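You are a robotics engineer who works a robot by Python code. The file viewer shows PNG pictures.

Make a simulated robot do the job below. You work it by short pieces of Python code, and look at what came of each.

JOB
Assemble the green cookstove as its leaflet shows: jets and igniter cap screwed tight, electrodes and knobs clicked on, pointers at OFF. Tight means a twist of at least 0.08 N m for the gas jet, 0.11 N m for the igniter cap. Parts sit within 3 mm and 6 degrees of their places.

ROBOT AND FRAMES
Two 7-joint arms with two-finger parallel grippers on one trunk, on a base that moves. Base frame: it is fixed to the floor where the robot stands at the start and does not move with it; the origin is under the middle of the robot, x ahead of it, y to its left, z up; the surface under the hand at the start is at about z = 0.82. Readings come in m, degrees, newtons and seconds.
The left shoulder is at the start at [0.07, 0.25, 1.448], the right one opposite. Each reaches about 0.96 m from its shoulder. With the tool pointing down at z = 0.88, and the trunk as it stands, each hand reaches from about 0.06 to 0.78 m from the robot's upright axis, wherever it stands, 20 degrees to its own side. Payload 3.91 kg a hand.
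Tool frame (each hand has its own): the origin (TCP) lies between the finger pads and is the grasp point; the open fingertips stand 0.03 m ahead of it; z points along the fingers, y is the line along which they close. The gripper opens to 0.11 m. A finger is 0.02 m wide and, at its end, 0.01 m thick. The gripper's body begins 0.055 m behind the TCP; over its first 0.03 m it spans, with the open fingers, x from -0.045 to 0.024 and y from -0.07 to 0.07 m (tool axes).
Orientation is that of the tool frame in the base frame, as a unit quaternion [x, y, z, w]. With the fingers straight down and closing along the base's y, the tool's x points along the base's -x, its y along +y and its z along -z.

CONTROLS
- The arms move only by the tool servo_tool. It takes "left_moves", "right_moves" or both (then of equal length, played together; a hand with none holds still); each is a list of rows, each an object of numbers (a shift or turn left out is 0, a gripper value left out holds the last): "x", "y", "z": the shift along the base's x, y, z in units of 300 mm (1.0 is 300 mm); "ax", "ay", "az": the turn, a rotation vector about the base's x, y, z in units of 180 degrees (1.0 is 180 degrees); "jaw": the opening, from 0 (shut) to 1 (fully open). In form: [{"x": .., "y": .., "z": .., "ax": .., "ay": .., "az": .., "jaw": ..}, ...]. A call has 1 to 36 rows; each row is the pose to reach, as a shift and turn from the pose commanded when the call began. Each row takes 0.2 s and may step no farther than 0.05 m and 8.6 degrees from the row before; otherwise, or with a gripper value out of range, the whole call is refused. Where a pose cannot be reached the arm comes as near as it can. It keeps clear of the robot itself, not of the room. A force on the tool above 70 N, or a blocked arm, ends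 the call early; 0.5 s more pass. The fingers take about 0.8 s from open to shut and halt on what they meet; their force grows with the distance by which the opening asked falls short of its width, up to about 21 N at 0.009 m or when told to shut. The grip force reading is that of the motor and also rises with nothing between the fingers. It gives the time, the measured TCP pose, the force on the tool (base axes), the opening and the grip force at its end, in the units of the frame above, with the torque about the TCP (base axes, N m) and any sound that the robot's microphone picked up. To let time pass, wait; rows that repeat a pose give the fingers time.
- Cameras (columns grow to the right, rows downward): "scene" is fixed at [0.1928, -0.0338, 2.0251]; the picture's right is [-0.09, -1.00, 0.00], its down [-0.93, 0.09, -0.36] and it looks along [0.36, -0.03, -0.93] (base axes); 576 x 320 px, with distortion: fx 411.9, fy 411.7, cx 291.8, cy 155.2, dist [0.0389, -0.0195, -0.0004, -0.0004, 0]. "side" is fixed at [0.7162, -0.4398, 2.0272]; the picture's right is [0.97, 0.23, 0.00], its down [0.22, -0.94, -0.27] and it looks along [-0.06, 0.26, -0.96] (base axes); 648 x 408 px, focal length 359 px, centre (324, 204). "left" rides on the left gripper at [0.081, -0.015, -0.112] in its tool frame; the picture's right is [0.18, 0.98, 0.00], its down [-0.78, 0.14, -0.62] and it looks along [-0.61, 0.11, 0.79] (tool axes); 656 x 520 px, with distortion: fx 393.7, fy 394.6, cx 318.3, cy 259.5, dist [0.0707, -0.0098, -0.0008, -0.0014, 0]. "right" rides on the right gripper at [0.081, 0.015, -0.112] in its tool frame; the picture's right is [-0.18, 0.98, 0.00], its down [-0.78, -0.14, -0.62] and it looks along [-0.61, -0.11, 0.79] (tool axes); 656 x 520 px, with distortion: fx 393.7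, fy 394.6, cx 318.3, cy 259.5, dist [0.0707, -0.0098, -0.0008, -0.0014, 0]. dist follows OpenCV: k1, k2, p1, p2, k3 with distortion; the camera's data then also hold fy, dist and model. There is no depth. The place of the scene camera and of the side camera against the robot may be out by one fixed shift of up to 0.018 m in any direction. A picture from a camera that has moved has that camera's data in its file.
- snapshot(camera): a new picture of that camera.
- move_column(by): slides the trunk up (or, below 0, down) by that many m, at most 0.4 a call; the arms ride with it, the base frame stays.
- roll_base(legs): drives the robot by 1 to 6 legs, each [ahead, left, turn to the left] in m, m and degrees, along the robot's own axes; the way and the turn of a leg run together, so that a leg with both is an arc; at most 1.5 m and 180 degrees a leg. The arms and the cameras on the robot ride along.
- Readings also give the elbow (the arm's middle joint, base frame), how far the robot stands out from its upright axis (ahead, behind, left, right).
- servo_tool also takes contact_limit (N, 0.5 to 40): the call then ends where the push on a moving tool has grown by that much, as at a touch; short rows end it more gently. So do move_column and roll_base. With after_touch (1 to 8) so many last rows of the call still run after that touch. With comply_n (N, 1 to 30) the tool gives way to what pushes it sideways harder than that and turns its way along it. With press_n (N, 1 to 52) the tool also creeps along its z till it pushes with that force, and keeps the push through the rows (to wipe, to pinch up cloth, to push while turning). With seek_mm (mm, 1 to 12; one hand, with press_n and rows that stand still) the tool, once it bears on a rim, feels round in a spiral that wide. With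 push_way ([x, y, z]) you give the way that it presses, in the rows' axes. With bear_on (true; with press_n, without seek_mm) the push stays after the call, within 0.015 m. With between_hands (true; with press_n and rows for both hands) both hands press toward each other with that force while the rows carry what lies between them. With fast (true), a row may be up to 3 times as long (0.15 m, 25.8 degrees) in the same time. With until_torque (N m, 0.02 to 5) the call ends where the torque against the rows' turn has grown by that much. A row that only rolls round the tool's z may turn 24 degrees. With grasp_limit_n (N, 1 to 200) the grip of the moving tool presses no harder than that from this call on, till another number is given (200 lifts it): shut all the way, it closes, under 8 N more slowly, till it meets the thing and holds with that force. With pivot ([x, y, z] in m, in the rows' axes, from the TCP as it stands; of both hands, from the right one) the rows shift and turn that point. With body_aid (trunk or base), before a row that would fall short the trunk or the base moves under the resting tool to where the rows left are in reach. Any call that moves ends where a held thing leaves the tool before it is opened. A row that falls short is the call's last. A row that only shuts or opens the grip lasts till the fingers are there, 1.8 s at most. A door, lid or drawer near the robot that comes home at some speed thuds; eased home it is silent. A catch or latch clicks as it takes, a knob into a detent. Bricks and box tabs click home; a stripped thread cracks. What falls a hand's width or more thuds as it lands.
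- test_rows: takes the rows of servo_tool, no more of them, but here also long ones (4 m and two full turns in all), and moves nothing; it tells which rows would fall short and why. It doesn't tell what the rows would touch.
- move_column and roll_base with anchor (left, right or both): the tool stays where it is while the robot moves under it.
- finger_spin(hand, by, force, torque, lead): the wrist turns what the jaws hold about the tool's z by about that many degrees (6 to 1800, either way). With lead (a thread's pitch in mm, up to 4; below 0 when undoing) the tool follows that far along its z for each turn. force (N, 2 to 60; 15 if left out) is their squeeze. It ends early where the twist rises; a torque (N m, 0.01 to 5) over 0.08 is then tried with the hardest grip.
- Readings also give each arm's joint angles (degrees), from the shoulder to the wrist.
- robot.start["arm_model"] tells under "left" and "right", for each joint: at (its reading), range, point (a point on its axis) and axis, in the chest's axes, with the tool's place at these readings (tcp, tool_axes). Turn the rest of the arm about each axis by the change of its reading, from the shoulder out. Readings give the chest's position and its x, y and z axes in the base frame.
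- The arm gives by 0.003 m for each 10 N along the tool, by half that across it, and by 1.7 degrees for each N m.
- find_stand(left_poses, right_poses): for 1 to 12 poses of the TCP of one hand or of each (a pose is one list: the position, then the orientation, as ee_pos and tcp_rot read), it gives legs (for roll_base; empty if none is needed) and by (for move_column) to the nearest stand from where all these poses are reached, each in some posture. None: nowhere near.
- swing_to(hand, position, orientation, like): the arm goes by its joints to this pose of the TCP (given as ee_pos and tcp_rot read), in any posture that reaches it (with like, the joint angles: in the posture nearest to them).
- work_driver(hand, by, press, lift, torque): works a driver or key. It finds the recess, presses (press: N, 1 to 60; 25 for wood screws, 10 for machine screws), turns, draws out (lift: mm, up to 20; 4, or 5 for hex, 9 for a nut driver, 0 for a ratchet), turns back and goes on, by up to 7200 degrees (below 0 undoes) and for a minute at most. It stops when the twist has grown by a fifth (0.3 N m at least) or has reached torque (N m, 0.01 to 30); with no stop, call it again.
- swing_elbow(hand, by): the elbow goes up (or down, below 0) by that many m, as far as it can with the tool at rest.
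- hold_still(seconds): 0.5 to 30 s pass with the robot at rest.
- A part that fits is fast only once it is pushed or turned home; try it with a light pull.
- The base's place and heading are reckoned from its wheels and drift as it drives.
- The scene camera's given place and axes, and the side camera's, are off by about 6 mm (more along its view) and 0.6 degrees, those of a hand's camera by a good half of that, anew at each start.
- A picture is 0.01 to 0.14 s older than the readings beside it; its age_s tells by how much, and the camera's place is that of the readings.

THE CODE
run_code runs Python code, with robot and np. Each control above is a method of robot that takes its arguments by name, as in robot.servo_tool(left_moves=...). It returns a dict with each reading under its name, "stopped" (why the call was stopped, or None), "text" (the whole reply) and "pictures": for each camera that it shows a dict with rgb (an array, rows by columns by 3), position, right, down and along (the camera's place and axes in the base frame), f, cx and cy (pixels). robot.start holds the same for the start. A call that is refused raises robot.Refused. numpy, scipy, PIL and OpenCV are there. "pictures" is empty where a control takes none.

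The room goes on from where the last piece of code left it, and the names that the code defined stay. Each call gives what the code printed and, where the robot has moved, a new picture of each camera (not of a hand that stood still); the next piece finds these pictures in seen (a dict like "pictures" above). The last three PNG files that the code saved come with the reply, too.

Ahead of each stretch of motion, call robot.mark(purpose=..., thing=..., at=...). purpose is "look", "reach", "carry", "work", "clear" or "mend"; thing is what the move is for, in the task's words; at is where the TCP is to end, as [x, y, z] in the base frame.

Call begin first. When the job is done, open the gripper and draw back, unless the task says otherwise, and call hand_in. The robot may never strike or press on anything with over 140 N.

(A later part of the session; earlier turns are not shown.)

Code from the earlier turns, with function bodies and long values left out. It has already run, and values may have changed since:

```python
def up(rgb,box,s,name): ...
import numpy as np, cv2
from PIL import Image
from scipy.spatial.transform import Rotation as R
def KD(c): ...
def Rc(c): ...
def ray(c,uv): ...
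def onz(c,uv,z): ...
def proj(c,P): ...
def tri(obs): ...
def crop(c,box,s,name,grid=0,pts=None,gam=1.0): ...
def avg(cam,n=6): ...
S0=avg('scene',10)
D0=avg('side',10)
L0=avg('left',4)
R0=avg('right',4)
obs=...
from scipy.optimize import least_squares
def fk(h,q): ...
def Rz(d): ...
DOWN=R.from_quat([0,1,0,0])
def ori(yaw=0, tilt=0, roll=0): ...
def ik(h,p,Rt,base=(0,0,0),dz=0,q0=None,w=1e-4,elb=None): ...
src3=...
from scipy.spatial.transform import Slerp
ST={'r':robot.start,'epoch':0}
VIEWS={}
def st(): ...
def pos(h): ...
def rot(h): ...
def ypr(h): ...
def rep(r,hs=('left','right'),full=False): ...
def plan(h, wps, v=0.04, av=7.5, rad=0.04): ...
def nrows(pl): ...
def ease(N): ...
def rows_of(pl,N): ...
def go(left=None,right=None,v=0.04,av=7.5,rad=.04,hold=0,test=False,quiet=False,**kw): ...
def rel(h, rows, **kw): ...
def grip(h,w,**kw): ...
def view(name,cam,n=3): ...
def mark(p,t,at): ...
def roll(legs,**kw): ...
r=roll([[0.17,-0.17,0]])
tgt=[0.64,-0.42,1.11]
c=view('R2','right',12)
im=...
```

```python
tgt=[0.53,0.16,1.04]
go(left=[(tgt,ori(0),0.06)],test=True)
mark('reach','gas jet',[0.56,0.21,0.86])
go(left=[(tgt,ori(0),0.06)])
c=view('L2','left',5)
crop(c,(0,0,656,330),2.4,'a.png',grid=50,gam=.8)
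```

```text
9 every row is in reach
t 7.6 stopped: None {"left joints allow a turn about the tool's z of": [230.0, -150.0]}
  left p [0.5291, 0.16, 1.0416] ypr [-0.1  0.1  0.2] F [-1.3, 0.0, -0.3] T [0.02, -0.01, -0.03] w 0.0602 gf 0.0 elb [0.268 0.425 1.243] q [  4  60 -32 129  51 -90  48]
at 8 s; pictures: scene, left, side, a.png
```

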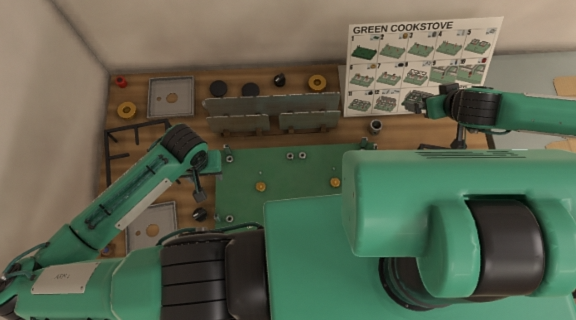

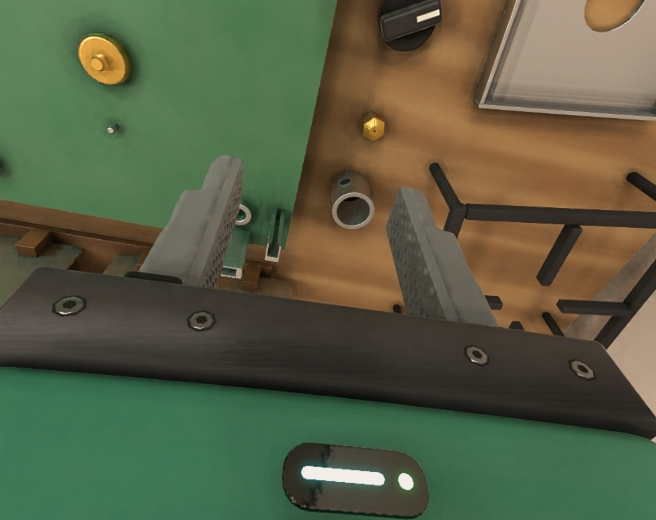

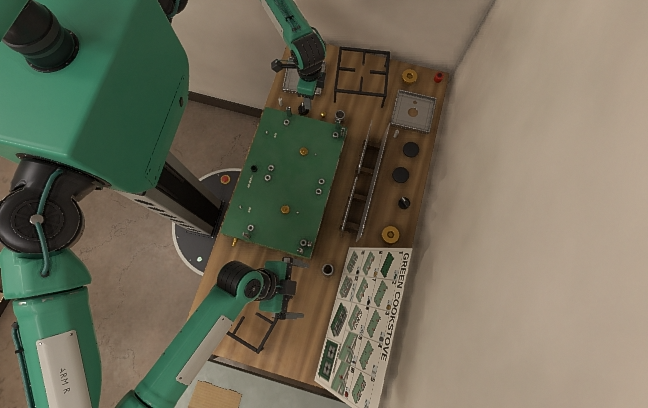

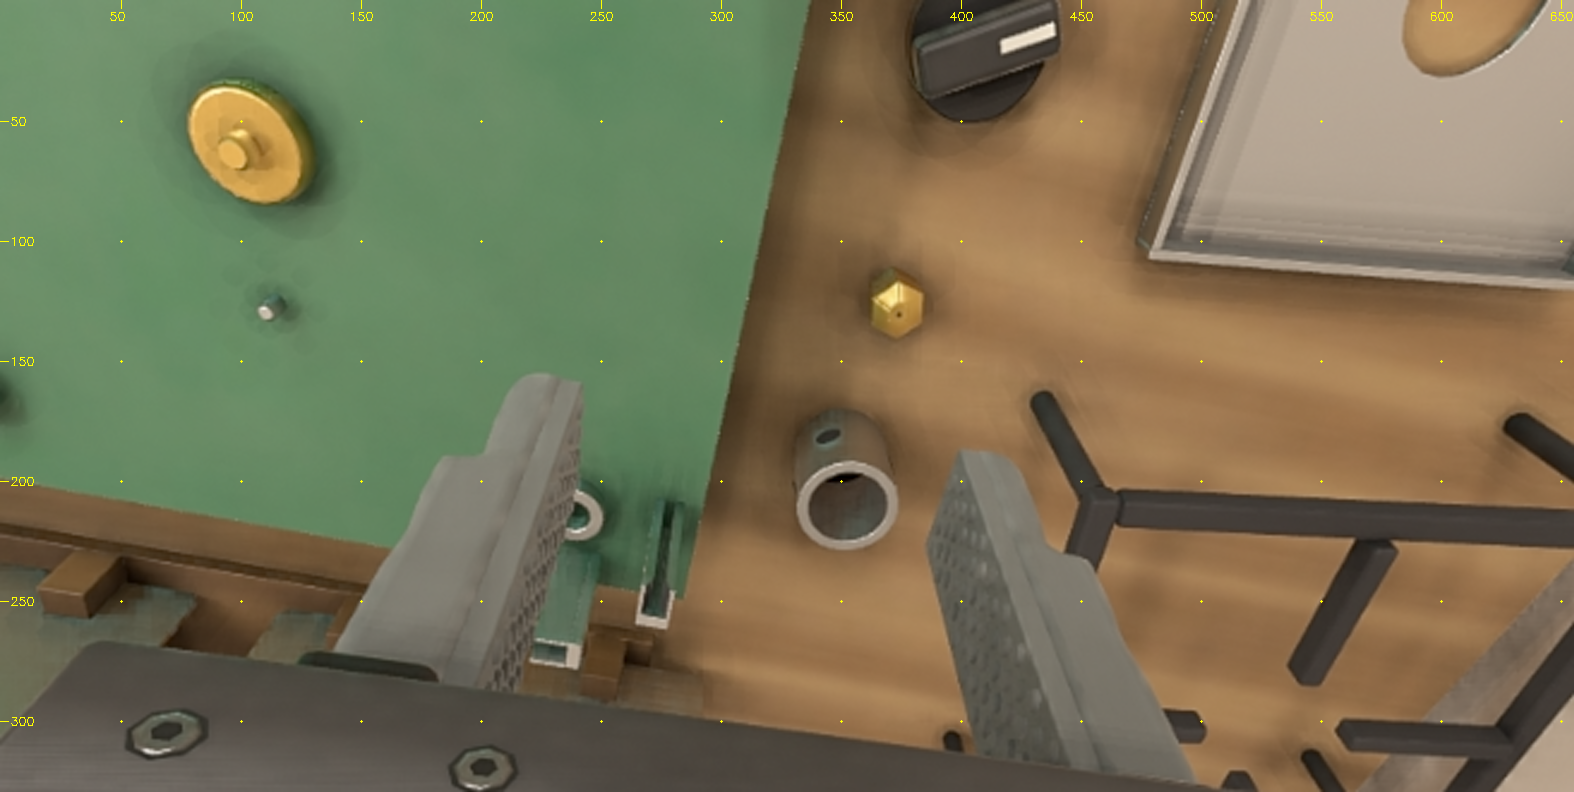

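```python
src4='''
from scipy.ndimage import map_coordinates, gaussian_filter
OBS={}   # point -> {view: (u,v)}
CAL={k:np.zeros(6) for k in('scene','side','left','right')}
EP={}    # epoch -> x,y,yaw (reported frame -> world)
VD={}
PT={}
REF=1
ZPR={}   # point -> (z,sigma)
XPR={}   # point -> (xyz in world, sigma)
GRP={}   # group -> list of points of equal height
def epT(e,EP_=None):
    v=(EP if EP_ is None else EP_).get(e,np.zeros(3)); Rr=R.from_euler('z',v[2]).as_matrix(); c=np.array([.5,0,0])
    return Rr, c-Rr@c+np.array([v[0],v[1],0])
def cal(c,CAL_=None,EP_=None,vd=None,world=True):
    if isinstance(c,str):
        if vd is None: vd=VD.get(c)
        c=VIEWS[c]
    d=(CAL if CAL_ is None else CAL_)[c['cam']]; M=Rc(c); p=np.array(c['position'],float)
    if c['cam'] in('left','right'):
        T=c['tr'].as_matrix(); p=p+T@d[:3]; M=M@R.from_rotvec(T@d[3:]).as_matrix().T
        if vd is not None:
            Q=R.from_rotvec(vd[3:]).as_matrix(); p=c['tp']+Q@(p-c['tp'])+vd[:3]; M=M@Q.T
        if world:
            Rr,t=epT(c['epoch'],EP_); p=Rr@p+t; M=M@Rr.T
    else:
        p=p+d[:3]; M=M@R.from_rotvec(d[3:]).as_matrix().T
    o=dict(c); o.update(position=p,right=M[0],down=M[1],along=M[2]); return o
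def w2r(P):
    Rr,t=epT(ST['epoch']); return (np.array(P)-t)@Rr
def r2w(P):
    Rr,t=epT(ST['epoch']); return np.array(P)@Rr.T+t
def ba(verbose=True,only=None):
    pts=[k for k in OBS if len(OBS[k])>=2 or k in ZPR or k in XPR or any(k in g for g in GRP.values())]
    for k in pts:
        if k not in PT:
            PT[k]=tri([(cal(v),uv) for v,uv in OBS[k].items()])[0] if len(OBS[k])>=2 else onz(cal(list(OBS[k])[0]),list(OBS[k].values())[0],ZPR.get(k,(0.88,))[0])
    vs=sorted({v for k in pts for v in OBS[k]}); hv=[v for v in vs if VIEWS[v]['cam'] in('left','right')]
    eps=sorted({VIEWS[v]['epoch'] for v in hv}-{REF}); cams=list(CAL)
    x0=np.r_[np.concatenate([CAL[k] for k in cams]),np.array([EP.get(e,np.zeros(3)) for e in eps]).ravel(),np.array([VD.get(v,np.zeros(6)) for v in hv]).ravel(),np.array([PT[k] for k in pts]).ravel()]
    def un(x):
        C={k:x[6*i:6*i+6] for i,k in enumerate(cams)};o=24
        E={e:x[o+3*i:o+3*i+3] for i,e in enumerate(eps)};o+=3*len(eps)
        V={v:x[o+6*i:o+6*i+6] for i,v in enumerate(hv)};o+=6*len(hv)
        return C,E,V,x[o:].reshape(-1,3)
    idx={v:[i for i,k in enumerate(pts) if v in OBS[k]] for v in vs}
    uv={v:np.array([OBS[pts[i]][v] for i in idx[v]],float) for v in vs}
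    cache={}
    def f(x,det=False):
        C,E,V,P=un(x); r=[];D={}
        for v in vs:
            cc=VIEWS[v]
            key=(v,C[cc['cam']].tobytes(),E.get(cc['epoch'],np.zeros(1)).tobytes(),V.get(v,np.zeros(1)).tobytes(),P[idx[v]].tobytes())
            if key not in cache:
                if len(cache)>5000: cache.clear()
                cache[key]=proj(cal(cc,C,E,V.get(v)),P[idx[v]])-uv[v]
            e=cache[key]; D[v]=e; r.append(e.ravel()/(0.6 if v in hv else 0.35))
        if det: return D
        for k in cams: r.append(C[k]/(np.r_[[.014]*3,[.01]*3] if k in('scene','side') else np.r_[[.0025]*3,[.006]*3]))
        for e in eps: r.append(E[e]/[.006,.006,.01])
        for v in hv: r.append(V[v]/np.r_[[.0003]*3,[.001]*3])
        for k,(z,s) in ZPR.items():
            if k in pts: r.append([(P[pts.index(k),2]-z)/s])
        for k,(z,s) in XPR.items():
            if k in pts: r.append((P[pts.index(k)]-z)/s)
        for g in GRP.values():
            z=np.array([P[pts.index(k),2] for k in g if k in pts]); r.append((z-z.mean())/.0003)
        return np.concatenate(r)
    s=least_squares(f,x0,loss='soft_l1',f_scale=2,x_scale=1e-3,max_nfev=25)
    C,E,V,P=un(s.x); CAL.update(C);EP.update(E);VD.update(V)
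    cov=np.linalg.pinv(s.jac.T@s.jac); sd=np.sqrt(np.diag(cov)); SP=sd[-3*len(pts):].reshape(-1,3)
    for i,k in enumerate(pts): PT[k]=P[i].copy()
    D=f(s.x,True)
    if verbose:
        for i,k in enumerate(cams): print(k,np.round(C[k][:3]*1e3,1),np.round(np.degrees(C[k][3:]),2),'sd',np.round(sd[6*i:6*i+3]*1e3,1))
        for e in eps: print('epoch',e,np.round(E[e][:2]*1e3,1),round(np.degrees(E[e][2]),2))
    for i,k in enumerate(pts):
        if only is not None and k not in only: continue
        es={v:round(float(np.linalg.norm(D[v][idx[v].index(i)])),1) for v in OBS[k]}
        print(k,P[i],np.round(SP[i]*1e3,1),{v:e for v,e in es.items() if e>0.8})
def circfit(c,P,r,w=None,arc=(0,360),sign=0,it=3,n=72,fixr=False,ch=None):
    # horizontal circle at height P[2]; w: search half width in m
    img=np.asarray(c['rgb'],np.float32); P=np.array(P,float); w=w or .3*r
    if ch is not None: img=(img@np.array(ch,np.float32))[...,None]
    arcs=[arc] if np.ndim(arc)==1 else arc
    th=np.concatenate([np.radians(np.linspace(a,b,max(6,int(n*(b-a)/360)),endpoint=False)) for a,b in arcs]); U=np.c_[np.cos(th),np.sin(th),0*th]
    for k in range(it):
        ts=np.linspace(-w,w,41); Q=P+U[:,None,:]*(r+ts)[None,:,None]
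        uv=proj(c,Q.reshape(-1,3))
        I=np.stack([map_coordinates(img[...,j],[uv[:,1],uv[:,0]],order=3,mode='nearest') for j in range(img.shape[2])],-1).reshape(len(th),41,-1)
        G=np.gradient(gaussian_filter(I,(0,1.5,0)),axis=1)
        g=np.linalg.norm(G,axis=2) if sign==0 else sign*G.mean(2)
        j=g[:,1:-1].argmax(1)+1; E=Q[np.arange(len(th)),j][:,:2]
        f=lambda x:np.linalg.norm(E-x[:2],axis=1)-(r if fixr else x[2])
        s=least_squares(f,[P[0],P[1],r],loss='cauchy',f_scale=.0002)
        P[:2]=s.x[:2]; r=r if fixr else s.x[2]; w=max(w*.6,.0008)
    return P,r,np.median(np.abs(f(s.x))),proj(c,np.c_[E,np.full(len(E),P[2])])
def montage(items,name,half=20,s=7,cols=5,gam=.8):
    # items: (label, cam, uv[, extra pts])
    T=[]
    for it in items:
        lab,c,uv=it[:3]; c=VIEWS[c] if isinstance(c,str) else c
        x0=int(round(uv[0]))-half;y0=int(round(uv[1]))-half
        pad=np.pad(c['rgb'],((200,200),(200,200),(0,0)))
        pts=np.array([uv]+(list(it[3]) if len(it)>3 else []))+200
        im=crop(pad,(x0+200,y0+200,x0+200+2*half,y0+200+2*half),s,None,pts=pts,gam=gam)
        if im.shape[:2]!=(2*half*s,2*half*s): im=np.zeros((2*half*s,2*half*s,3),np.uint8)
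        cv2.putText(im,'%s %.1f,%.1f'%(lab,uv[0],uv[1]),(3,14),0,.45,(255,255,0),1); T.append(im)
    while len(T)%cols and len(T)>cols: T.append(np.zeros_like(T[0]))
    Image.fromarray(np.vstack([np.hstack(T[i:i+cols]) for i in range(0,len(T),cols)])).save(name)
def circ(P,r,n=36):
    t=np.linspace(0,2*np.pi,n,endpoint=False); return np.array(P)+np.c_[r*np.cos(t),r*np.sin(t),0*t]
def ob(k,**kw):
    OBS.setdefault(k,{}).update({v:np.array(u,float) for v,u in kw.items()})
'''
open('lib.py','a').write(src4); exec(src4)
for k,o in obs.items(): ob(k,**{c+'0':u for c,u in o.items()})
ob('sFL',S0=(229,218.3),D0=(286,121.5))
ob('sBR',R1=(385.3,119.8)); ob('sBM1',R1=(610,85)); ob('tubeB',R1=(330.3,209))
ob('sBL',L2=(240.3,214.5)); ob('tubeA',L2=(352.5,210.3))
ob('headA',L1=(536.5,170.5)); ob('trayB',L1=(402.5,174.7))
ob('trayBs',S0=(158.4,98.3),D0=(414.5,101.8),L0=(278.7,268),L1=(435.5,182))
ob('bcapA',S0=(218,88),D0=(410.5,149),L1=(269.5,168.5))
ob('seatL',S0=(260.2,186),D0=(303.3,151),L2=(102.7,59.5))
ob('seatR',D0=(284.5,209),R0=(316.3,216.5))
ob('pinL',S0=(259.8,172),D0=(315,153.7),L2=(110.3,129.5))
ob('pinR',D0=(297,212.2),R0=(321.7,250),R1=(500,40))
ob('jetA',S0=(200.3,188.7),D0=(322.5,114),L2=(374,130.5))
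ob('ign',S0=(300.5,234.2),D0=(253.5,168),R0=(429,40))
GRP['sock']=['sFR','sBR','sFM1','sFM2','sBM1','sBM2','sBL','sFL']; GRP['seat']=['seatL','seatR']; GRP['pin']=['pinL','pinR'];GRP['tube']=['tubeA','tubeB']
ba()
it=[(k+v,v,u) for k in OBS for v,u in OBS[k].items() if v[0] in 'LR']
montage(it,'a.png',half=25,s=4,cols=8)
```

```text
scene [ -0.2   5.4 -15.9] [ 0.25  0.61 -0.33] sd [5.7 5.5 4.8]
side [ -4.4   8.1 -12.3] [-0.47  0.    0.01] sd [7.  6.3 5.4]
left [-2.  -1.5 -0.1] [-0.36 -0.4  -0.32] sd [2.2 2.1 2. ]
right [ 1.7  1.  -0.8] [0.07 0.08 0.24] sd [2.2 2.1 2. ]
epoch 0 [1.7 0. ] 0.03
sFR [ 0.4287 -0.2623  0.8929] [2.3 2.2 2.2] {}
sBR [ 0.6036 -0.2702  0.8929] [2.4 2.2 2.2] {}
sFM1 [ 0.4364 -0.0876  0.8929] [2.2 2.1 2.2] {}
sFM2 [ 0.4377 -0.0518  0.8929] [2.2 2.1 2.2] {}
sBM1 [ 0.611  -0.0952  0.8929] [2.4 2.2 2.2] {}
sBM2 [ 0.6124 -0.0594  0.8929] [2.4 2.2 2.2] {}
sBL [0.6199 0.1154 0.893 ] [2.4 2.4 2.2] {}
tubeA [0.6177 0.2069 0.8638] [2.6 2.5 2.4] {'L2': 1.0}
headA [0.8341 0.4342 0.8467] [3.2 3.3 3.4] {}
trayB [0.8725 0.2992 0.8292] [3.  3.  3.3] {}
tubeB [ 0.6976 -0.3325  0.8638] [2.6 2.4 2.4] {'R0': 1.4}
sFL [0.4458 0.1233 0.8929] [2.4 2.4 2.2] {}
trayBs [0.8738 0.34   0.8298] [3.1 3.1 3.4] {}
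bcapA [0.8897 0.1475 0.8355] [3.1 2.7 3.5] {}
seatL [0.5294 0.032  0.8907] [2.3 2.2 2.4] {}
seatR [ 0.5204 -0.1789  0.8908] [2.4 2.2 2.4] {}
pinL [0.5708 0.0301 0.8915] [2.3 2.3 2.3] {}
pinR [ 0.562  -0.1813  0.8915] [2.3 2.2 2.3] {}
jetA [0.5559 0.2102 0.8421] [2.7 2.5 4. ] {}
ign [ 0.3839 -0.067   0.8939] [2.3 2.1 3.2] {}
at 8 s; pictures: a.png
```

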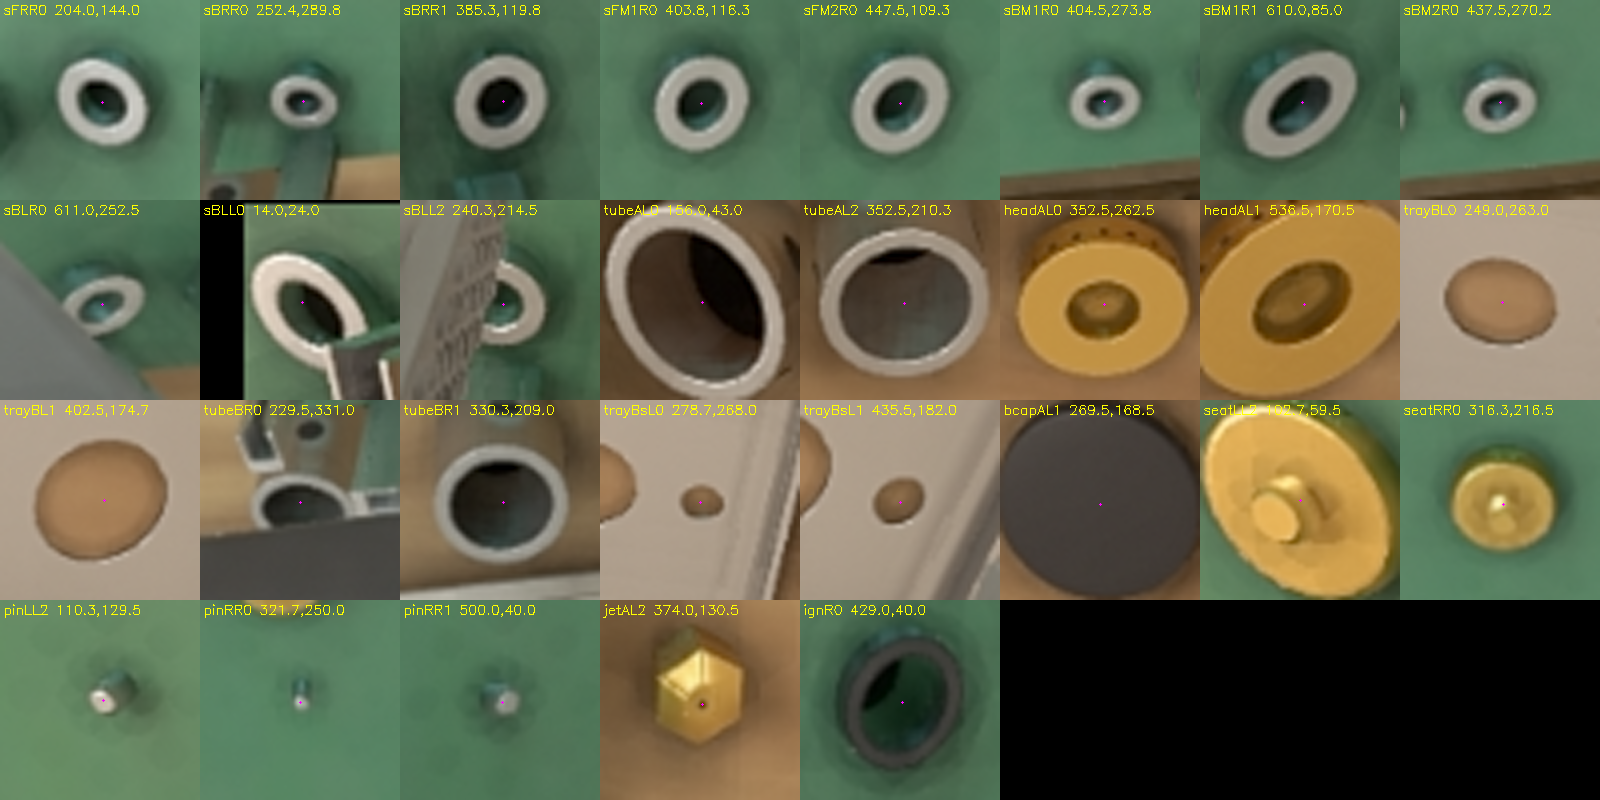

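```python
def tool2w(c,P): return r2w(c['tp']+c['tr'].apply(P)) if c['epoch']==ST['epoch'] else None
def tproj(v,P):
    c=cal(v,vd=np.zeros(6),world=False); return proj(c,c['tp']+c['tr'].apply(np.array(P,float)))
def fing(w): return [[x,s*w/2,z] for s in(-1,1) for x in(-.01,.01) for z in(.03,.02,.01,0)]
a=crop(VIEWS['L2'],(180,140,460,280),5.5,'a.png',grid=10,pts=tproj('L2',fing(.0602)),gam=.8)
a=crop(VIEWS['L1'],(100,130,520,280),3.7,'b.png',grid=10,pts=tproj('L1',fing(.11)),gam=.8)
crop(VIEWS['L2'],(350,100,400,150),16,'c.png',grid=5)
c=cal('L2')
V=onz(c,[(373.3,117.5),(384,122.3),(384.2,134),(373.3,140.2),(362.7,133.5),(362.7,121.5)],.838)
print(V,V.mean(0)); d=V-V.mean(0); print(np.linalg.norm(d,axis=1),np.degrees(np.arctan2(d[:,1],d[:,0]))%60)
```

```text
[[0.5481 0.2081 0.838 ]
 [0.5503 0.2174 0.838 ]
 [0.5592 0.2202 0.838 ]
 [0.5656 0.2129 0.838 ]
 [0.5618 0.203  0.838 ]
 [0.5525 0.2006 0.838 ]] [0.5562 0.2104 0.838 ]
[0.0085 0.0092 0.0103 0.0097 0.0092 0.0104] [15.9388 10.458  13.3108 15.2357  6.9056  9.1331]
at 8 s; pictures: a.png, b.png, c.png
```

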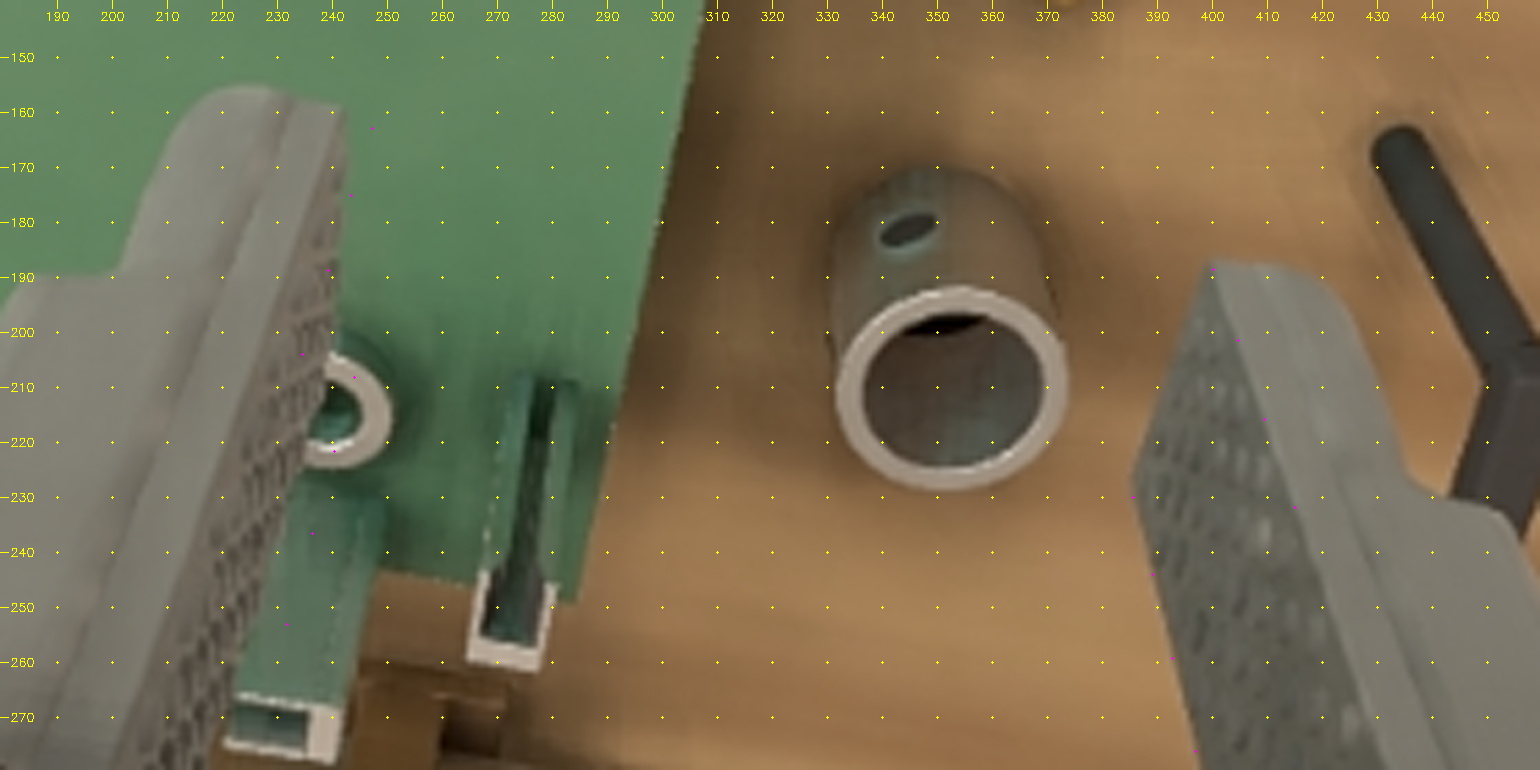

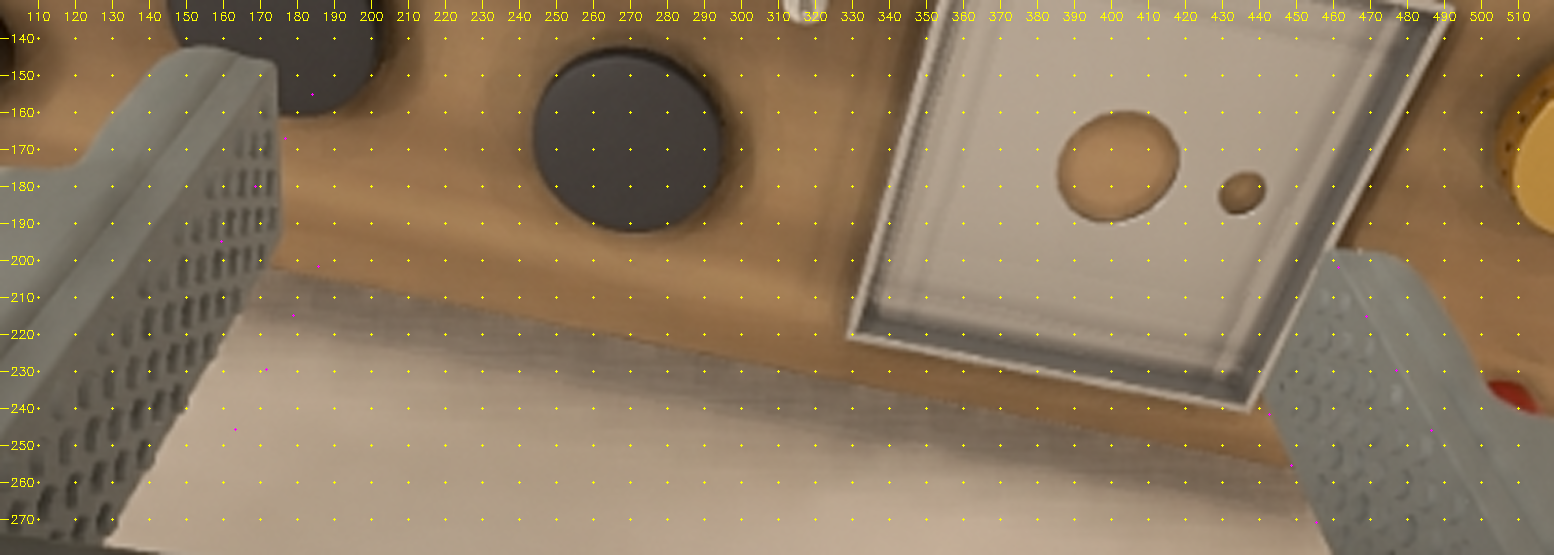

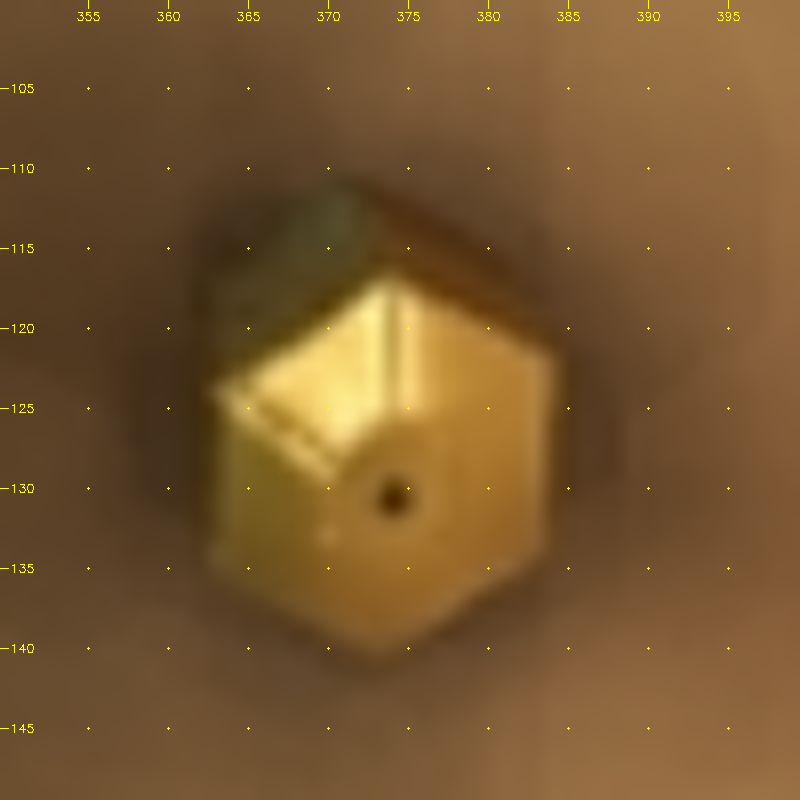

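```python
for v,c in VIEWS.items():
    if 'tp' in c:
        T=c['tr'].as_matrix(); print(v,T.T@(c['position']-c['tp']),(Rc(c)@T).ravel())
r=robot.snapshot(camera='left'); print(r.keys()); print(r['text'])
print(tproj('L1',fing(.11))[::4],tproj('L2',fing(.0602))[::4])
```

```text
L0 [ 0.0819 -0.0168 -0.1125] [ 0.1809  0.9835 -0.0003 -0.7744  0.1423 -0.6165 -0.6063  0.1117  0.7873]
R0 [ 0.0825  0.0163 -0.1115] [-0.1795  0.9838  0.0006 -0.775  -0.141  -0.6161 -0.606  -0.1111  0.7877]
L1 [ 0.0818 -0.0163 -0.1108] [ 0.1776  0.9841  0.0004 -0.7764  0.1404 -0.6144 -0.6047  0.1088  0.789 ]
R1 [ 0.0803  0.0135 -0.1124] [-0.1791  0.9838  0.0002 -0.7743 -0.1408 -0.617  -0.607  -0.1106  0.787 ]
R2 [ 0.0809  0.0147 -0.1119] [-0.1774  0.9841  0.0009 -0.7753 -0.1392 -0.6161 -0.6062 -0.1099  0.7877]
L2 [ 0.0804 -0.0146 -0.1096] [ 0.1754  0.9845  0.0001 -0.7748  0.138  -0.617  -0.6075  0.1081  0.787 ]
dict_keys(['stopped', 'text', 'taken', 'pictures'])
taken
[[185.6351 201.4823]
 [184.0703 154.9991]
 [442.492  241.4033]
 [461.3051 201.9276]] [[243.9215 208.1986]
 [247.1766 162.9024]
 [385.6001 229.981 ]
 [400.199  188.5675]]
at 8 s; pictures: none, as the robot has not moved
```

```python
print(st()['pictures'].keys())
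if 'left' in st()['pictures']: print(st()['pictures']['left']['position'],VIEWS['L2']['position'])
ob('gA_FR',S0=(171.8,175.3),D0=(335.5,89.8),L0=(232,22),L2=(456.5,209))
ob('gA_BR',S0=(165.8,120.3),D0=(384.8,95),L0=(243.5,222),L1=(460,88))
ob('postBLside',S0=(216.3,152.5),L0=(30,49),L2=(272,256))
ob('postFRside',D0=(245,235),R0=(156,168))
ob('postBRside',S0=(375,145),R1=(352.5,146),R0=(220,317))
ob('postBRback',S0=(364.5,138.5),R1=(389,166),R0=(249,331))
ba(False,only=['gA_FR','gA_BR','postBLside','postFRside','postBRside','postBRback'])
it=[(k+v,v,u) for k in ['gA_FR','gA_BR','postBLside','postFRside','postBRside','postBRback'] for v,u in OBS[k].items() if v[0] in 'LR']
montage(it,'a.png',half=25,s=5,cols=6)
```

```text
dict_keys([])
gA_FR [0.5831 0.2749 0.8988] [2.5 2.3 2.4] {'D0': 1.1}
gA_BR [0.7566 0.2953 0.9042] [2.6 2.5 2.6] {}
postBLside [0.6231 0.1444 0.9332] [2.4 2.2 2.2] {'S0': 0.9}
postFRside [ 0.4296 -0.2942  0.9291] [2.3 2.3 2.6] {}
postBRside [ 0.6063 -0.3011  0.9283] [2.4 2.2 2.7] {}
postBRback [ 0.6258 -0.2738  0.9348] [2.4 2.2 2.5] {}
at 8 s; pictures: a.png
```

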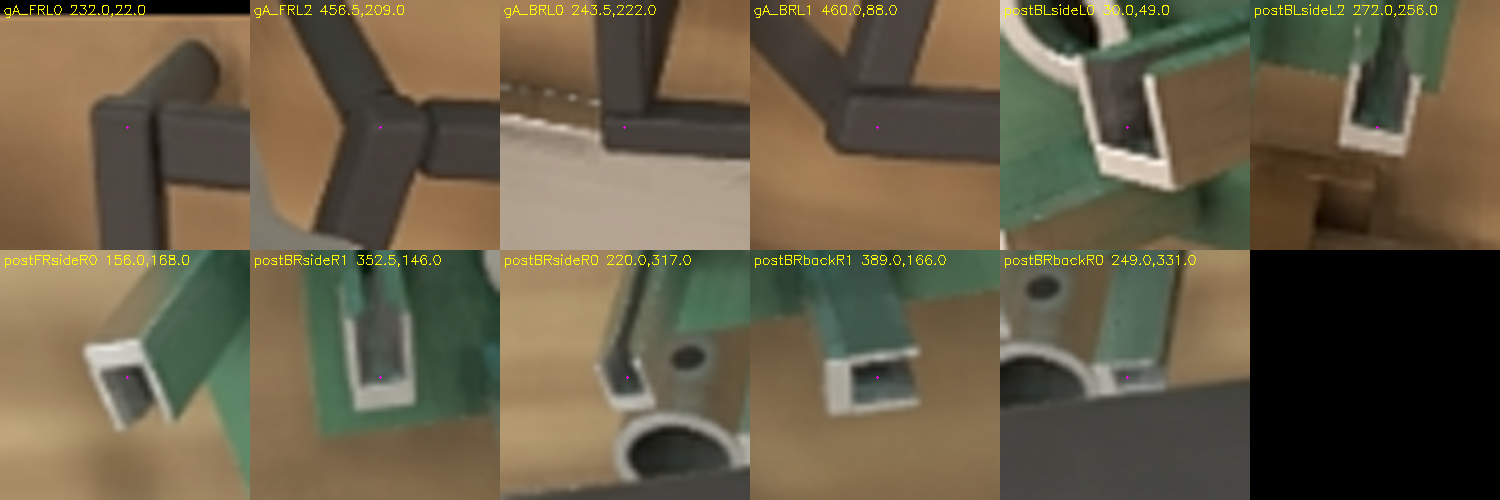

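```python
src5='''
MOUNT={}
def mount():
    for h in('left','right'):
        L=[(c['tr0'].as_matrix().T@(c['position']-c['tp0']),Rc(c)@c['tr0'].as_matrix()) for c in VIEWS.values() if c['cam']==h]
        M=np.mean([l[1] for l in L],0);u,s,vt=np.linalg.svd(M)
        MOUNT[h]=(np.array([.081,-.015 if h=='left' else .015,-.112]),u@vt)
def camtool(c):
    o,M=MOUNT[c['cam']]; T=Rc(c).T@M
    return np.array(c['position'])-T@o, R.from_matrix(T)
'''
open('lib.py','a').write(src5); exec(src5)
for c in VIEWS.values():
    if 'tp' in c: c['tp0']=c['tp'];c['tr0']=c['tr']
mount()
tgt=[0.556,0.210,0.915]
p0=pos('left')
go(left=[(tgt,ori(72),0.036)])
c=view('L3','left',4)
print(camtool(VIEWS['L2'])[0]+tgt-p0,camtool(c)[0],pos('left'))
crop(c,(150,20,500,300),4,'a.png',grid=20,gam=.8,pts=[proj(cal('L3'),PT[k]) for k in('jetA','tubeA','gA_FR')])
```

```text
t 10.4 stopped: None {"left joints allow a turn about the tool's z of": [290.0, -130.0]}
  left p [0.5544, 0.2088, 0.9128] ypr [71.9  0.2 -0.3] F [0.0, -0.8, 0.4] T [0.0, 0.02, -0.03] w 0.0362 gf 0.1 elb [0.22  0.361 1.16 ] q [ -7  45 -19 108  39 -83  98]
[0.5568 0.2102 0.9127] [0.5546 0.2089 0.9134] [0.5544 0.2088 0.9128]
at 10 s; pictures: scene, left, side, a.png
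```

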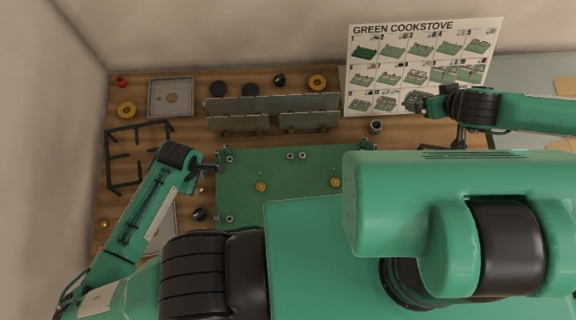

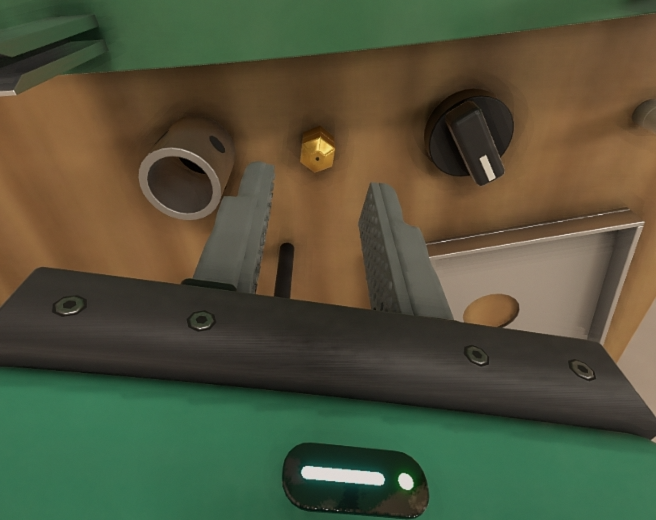

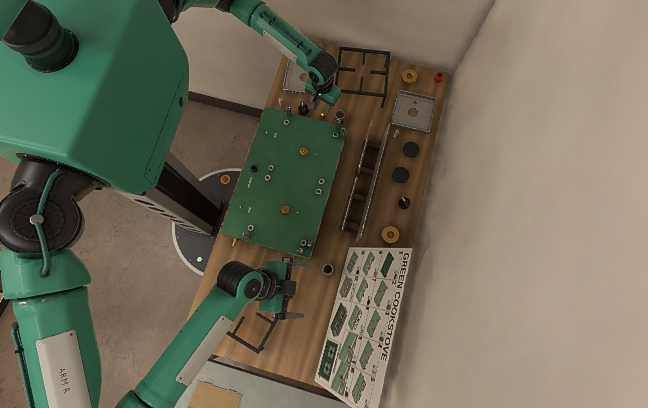

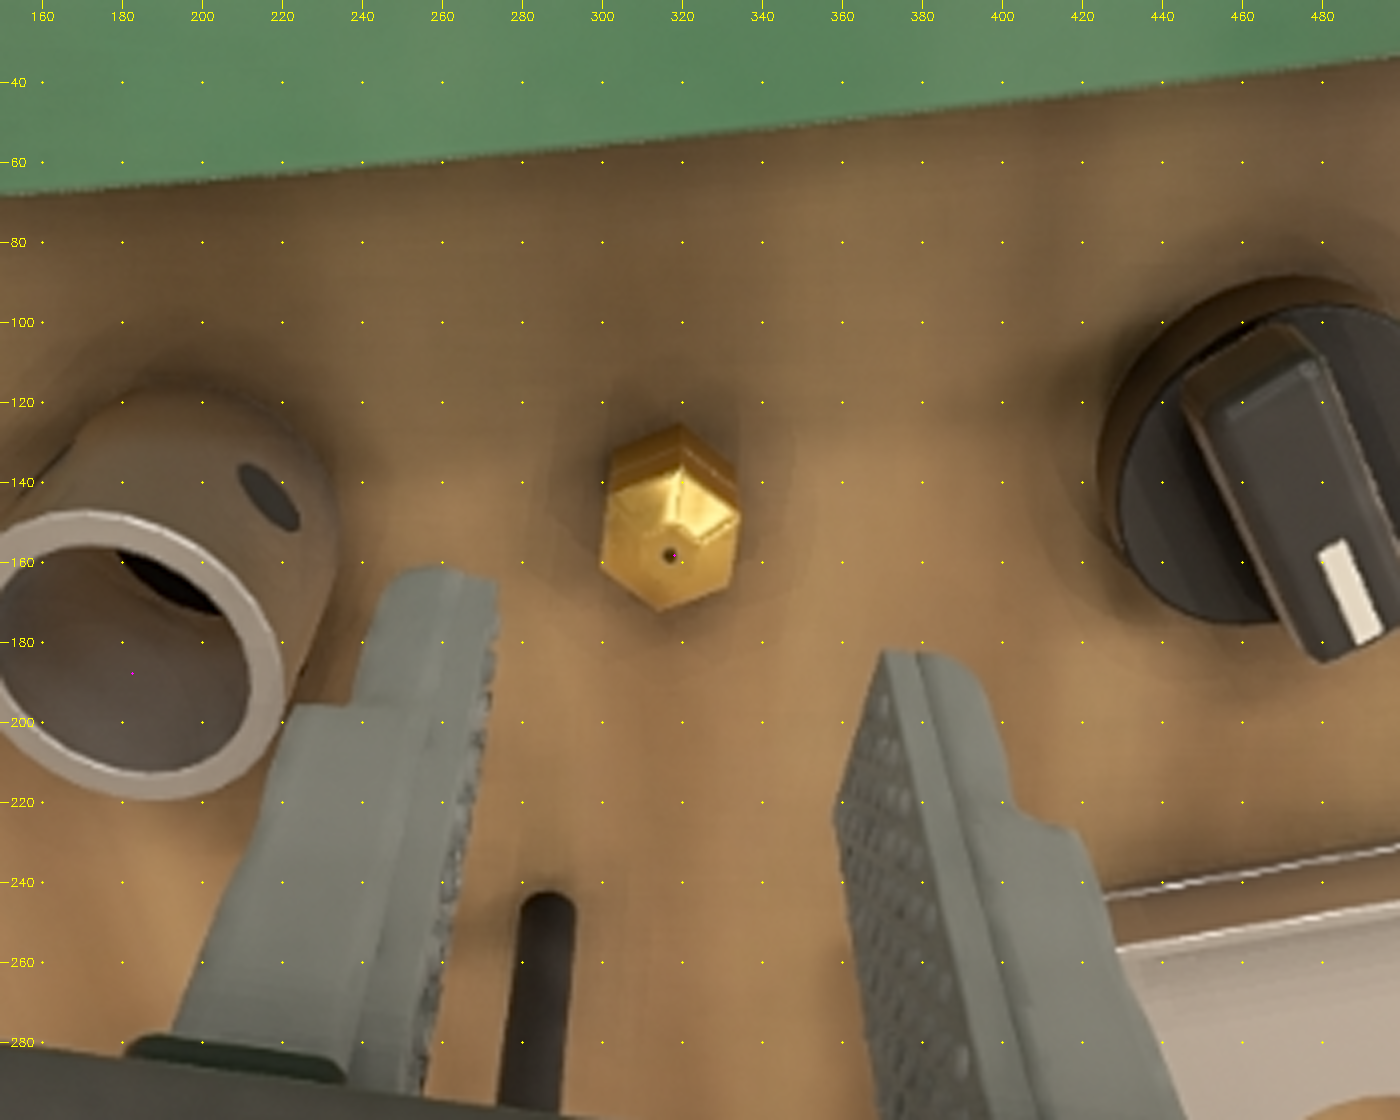

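```python
src6='''
def view(name,cam,n=3):
    c=avg(cam,n); c['cam']=cam; c['epoch']=ST['epoch']
    if cam in('left','right'):
        c['tp0']=pos(cam);c['tr0']=rot(cam); c['tp'],c['tr']=camtool(c); c['w']=st()[cam+'_grip_width']
    VIEWS[name]=c; return c
def toolcam(h,CAL_=None):
    o,M=MOUNT[h]; c=dict(VIEWS['L0' if h=='left' else 'R0']); c.update(position=o,right=M[0],down=M[1],along=M[2],tp=np.zeros(3),tr=R.identity())
    return cal(c,CAL_,world=False)
def tcam(v):
    c=toolcam(VIEWS[v]['cam']); c['rgb']=VIEWS[v]['rgb']; return c
FOBS={'left':[],'right':[]}  # (sx,sy,w,u,v)
FP=np.array([.01,.03,0.,.01])
def fres(h,C,fp):
    F=np.array(FOBS[h]); P=np.c_[np.where(F[:,0]>0,fp[0],-fp[3]),F[:,1]*(F[:,2]/2+fp[2]),np.full(len(F),fp[1])]
    return proj(toolcam(h,C),P)-F[:,3:]
'''
open('lib.py','a').write(src6); exec(src6)
for c in VIEWS.values():
    if 'tp' in c and 'tp0' not in c: c['tp0']=c['tp'];c['tr0']=c['tr']
mount()
for c in VIEWS.values():
    if 'tp' in c: c['tp'],c['tr']=camtool(c)
it=[('',v,u) for v,u in [('L0',(174.5,146.5)),('L0',(175.5,194)),('L0',(459,196.5)),('L0',(441,235)),('L2',(241.5,158.7)),('L2',(399.5,187.2)),('L2',(385.5,227.5)),('L3',(273.7,164.7)),('L3',(370.5,182.2)),('L3',(358,222.5)),('R0',(182,209)),('R0',(198.5,246)),('R0',(466,161)),('R0',(464,207)),('R2',(466,161))]]
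montage(it,'a.png',half=12,s=12,cols=5)
```

```text
at 10 s; pictures: a.png
```

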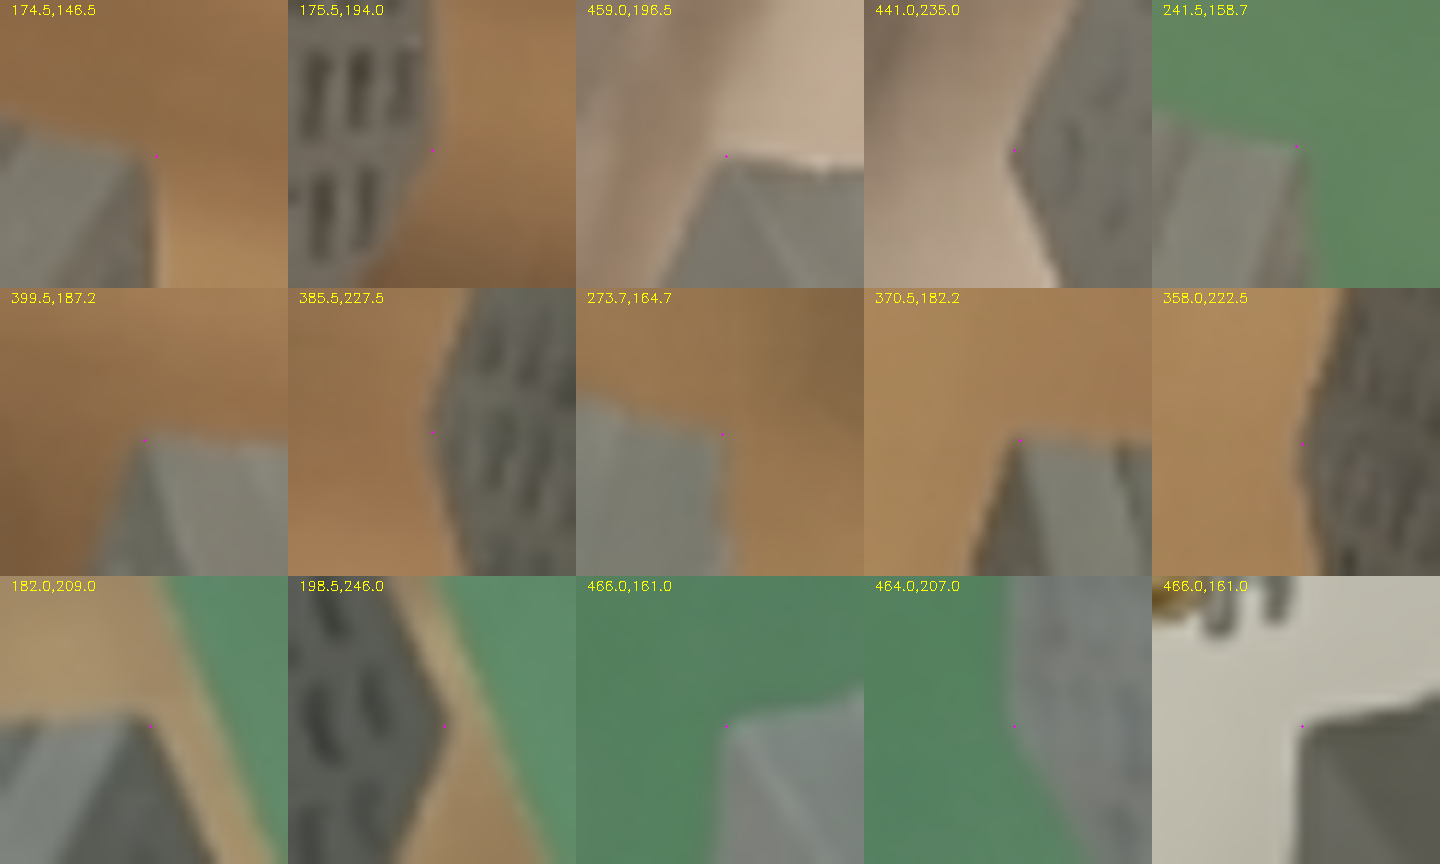

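```python
FOBS['left']=[(1,-1,.11,174.0,146.5),(-1,-1,.11,175.7,193.5),(1,1,.11,458.7,196.5),(-1,1,.11,440.6,235.3),(1,-1,.0602,241.7,158.8),(1,1,.0602,399.3,186.9),(-1,1,.0602,385.2,227.2),(1,-1,.0362,273.9,164.8),(1,1,.0362,370.2,182),(-1,1,.0362,357.8,223)]
FOBS['right']=[(1,-1,.1102,181.7,208.2),(-1,-1,.1102,199,246),(1,1,.1102,465.9,160.7),(-1,1,.1102,463.7,206.5)]
s=open('lib.py').read()
a=s.index('def ba(');b=s.index('def circfit')
nb=s[a:b]
nb=nb.replace("np.array([PT[k] for k in pts]).ravel()]","FP,np.array([PT[k] for k in pts]).ravel()]")
nb=nb.replace("return C,E,V,x[o:].reshape(-1,3)","un.fp=x[o:o+4];o+=4\n        return C,E,V,x[o:].reshape(-1,3)")
nb=nb.replace("        if det: return D\n","        if det: return D\n        for h in('left','right'):\n            key=(h,C[h].tobytes(),un.fp.tobytes())\n            if key not in cache: cache[key]=fres(h,C,un.fp).ravel()/.5\n            r.append(cache[key])\n        r.append((un.fp-[.01,.03,0,.01])/[.001,.0007,.0005,.001]); r.append([(un.fp[0]-un.fp[3])/.0001])\n")
nb=nb.replace("np.r_[[.0003]*3,[.001]*3]","np.r_[[.0007]*3,[.0017]*3]")
nb=nb.replace("CAL.update(C);","FP[:]=un.fp;CAL.update(C);")
nb=nb.replace("        for e in eps: print(","        print('FP',FP,[np.abs(fres(h,C,FP)).max().round(1) for h in FOBS])\n        for e in eps: print(")
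open('lib.py','a').write('\n'+nb); exec(nb)
ob('jetA',L3=(317,158.3))
for v in('L0','L2','L3'):
    P_,r_,e,E=circfit(cal(v),PT['tubeA'],.0165,w=.002,sign=-1); print(v,P_,r_,e); ob('tubeA',**{v:proj(cal(v),P_)})
ob('trayAc',L2=(478.5,107),L3=(642,223),S0=(174.7,200.8),D0=(319.5,94))
ob('knobAw',L2=(428,15),L3=(486.7,167.5))
ob('gAlegFR',S0=(179,182.5),L2=(433.5,166.5),L3=(286.5,248))
ba()
print({k:np.round(np.r_[v[:3]*1e3,np.degrees(v[3:])],2) for k,v in VD.items()})
```

```text
L0 [0.6174 0.2053 0.8637] 0.01667287202978997 0.000277323123173287
L2 [0.618  0.2066 0.8637] 0.017976935926337523 6.737709962519565e-05
L3 [0.6163 0.2055 0.8637] 0.01656322503431394 0.0003498445415339429
scene [ -2.7  -1.2 -17.5] [0.46 0.51 0.03] sd [5.3 4.8 3.5]
side [ -9.7   8.8 -13.7] [-0.47 -0.37  0.37] sd [6.4 5.8 4.6]
left [-5.  -1.3 -1.5] [-0.64  0.4  -0.57] sd [0.6 0.6 1. ]
right [ 0.4 -2.2  1.1] [-0.1   0.07 -0.13] sd [0.6 0.6 0.9]
FP [0.0098 0.0291 0.0011 0.0098] [np.float64(0.6), np.float64(0.6)]
epoch 0 [1.3 0.4] -0.05
sFR [ 0.4299 -0.2634  0.8907] [1.  1.1 1.6] {}
sBR [ 0.6049 -0.2704  0.8907] [1.1 1.  1.6] {}
sFM1 [ 0.4366 -0.0886  0.8907] [0.8 1.  1.6] {}
sFM2 [ 0.4377 -0.0527  0.8907] [0.8 1.  1.6] {}
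sBM1 [ 0.6114 -0.0949  0.8908] [1.  0.9 1.6] {}
sBM2 [ 0.6126 -0.0592  0.8907] [1.  0.9 1.6] {}
sBL [0.6196 0.1165 0.8907] [0.9 1.  1.5] {'L2': 0.9}
tubeA [0.6159 0.208  0.8637] [0.8 1.  1.6] {}
headA [0.8314 0.4369 0.8456] [1.6 2.1 2.6] {}
trayB [0.8709 0.3023 0.8262] [1.7 1.6 2.6] {}
tubeB [ 0.6984 -0.3318  0.8636] [1.4 1.2 1.6] {'R0': 1.6}
sFL [0.4446 0.1225 0.8907] [1.1 1.3 1.6] {}
trayBs [0.872  0.3432 0.8271] [1.8 1.8 2.7] {}
bcapA [0.8881 0.1497 0.8346] [1.8 1.3 2.9] {}
seatL [0.5289 0.0319 0.8884] [0.8 1.  1.8] {}
seatR [ 0.5212 -0.1794  0.8885] [1.2 1.  1.8] {}
pinL [0.5704 0.0304 0.8893] [0.9 0.9 1.7] {}
pinR [ 0.5628 -0.1816  0.8893] [1.  0.9 1.7] {}
jetA [0.5556 0.2132 0.8383] [0.8 1.3 2.5] {'S0': 1.2, 'D0': 1.4, 'L3': 1.5}
ign [ 0.3839 -0.0683  0.8917] [0.9 1.1 2.8] {}
gA_FR [0.5826 0.2768 0.8971] [0.9 1.1 1.7] {}
gA_BR [0.756  0.2975 0.9024] [1.1 1.2 2. ] {'S0': 0.9}
postBLside [0.6236 0.1453 0.9306] [0.9 0.9 1.6] {'L0': 1.0}
postFRside [ 0.4304 -0.2956  0.9272] [1.1 1.3 2.1] {}
postBRside [ 0.6079 -0.3018  0.9261] [1.2 1.  2.1] {}
postBRback [ 0.6274 -0.2744  0.9327] [1.2 0.9 2. ] {}
trayAc [0.4853 0.1888 0.9562] [1.3 1.6 1.9] {'L2': 91.5, 'L3': 1.1, 'S0': 24.6, 'D0': 18.5}
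knobAw [0.4744 0.2258 0.8473] [0.9 1.2 2. ] {'L2': 1.4, 'L3': 0.9}
gAlegFR [0.5839 0.2787 0.8201] [1.  1.6 2.8] {}
{'L0': array([ 0.42, -0.  ,  0.41, -0.01, -0.04, -0.03]), 'L1': array([ 0.41, -0.7 , -0.04, -0.05, -0.08,  0.02]), 'L2': array([-1.41, -1.38,  0.26,  0.1 , -0.08,  0.05]), 'R0': array([-0.39,  0.  , -0.04, -0.06, -0.01,  0.11]), 'R1': array([-0.01,  0.87,  0.02,  0.07,  0.01, -0.03]), 'L3': array([ 0.8 ,  1.83,  0.21, -0.53,  0.27, -0.08])}
at 10 s; pictures: none, as the robot has not moved
```

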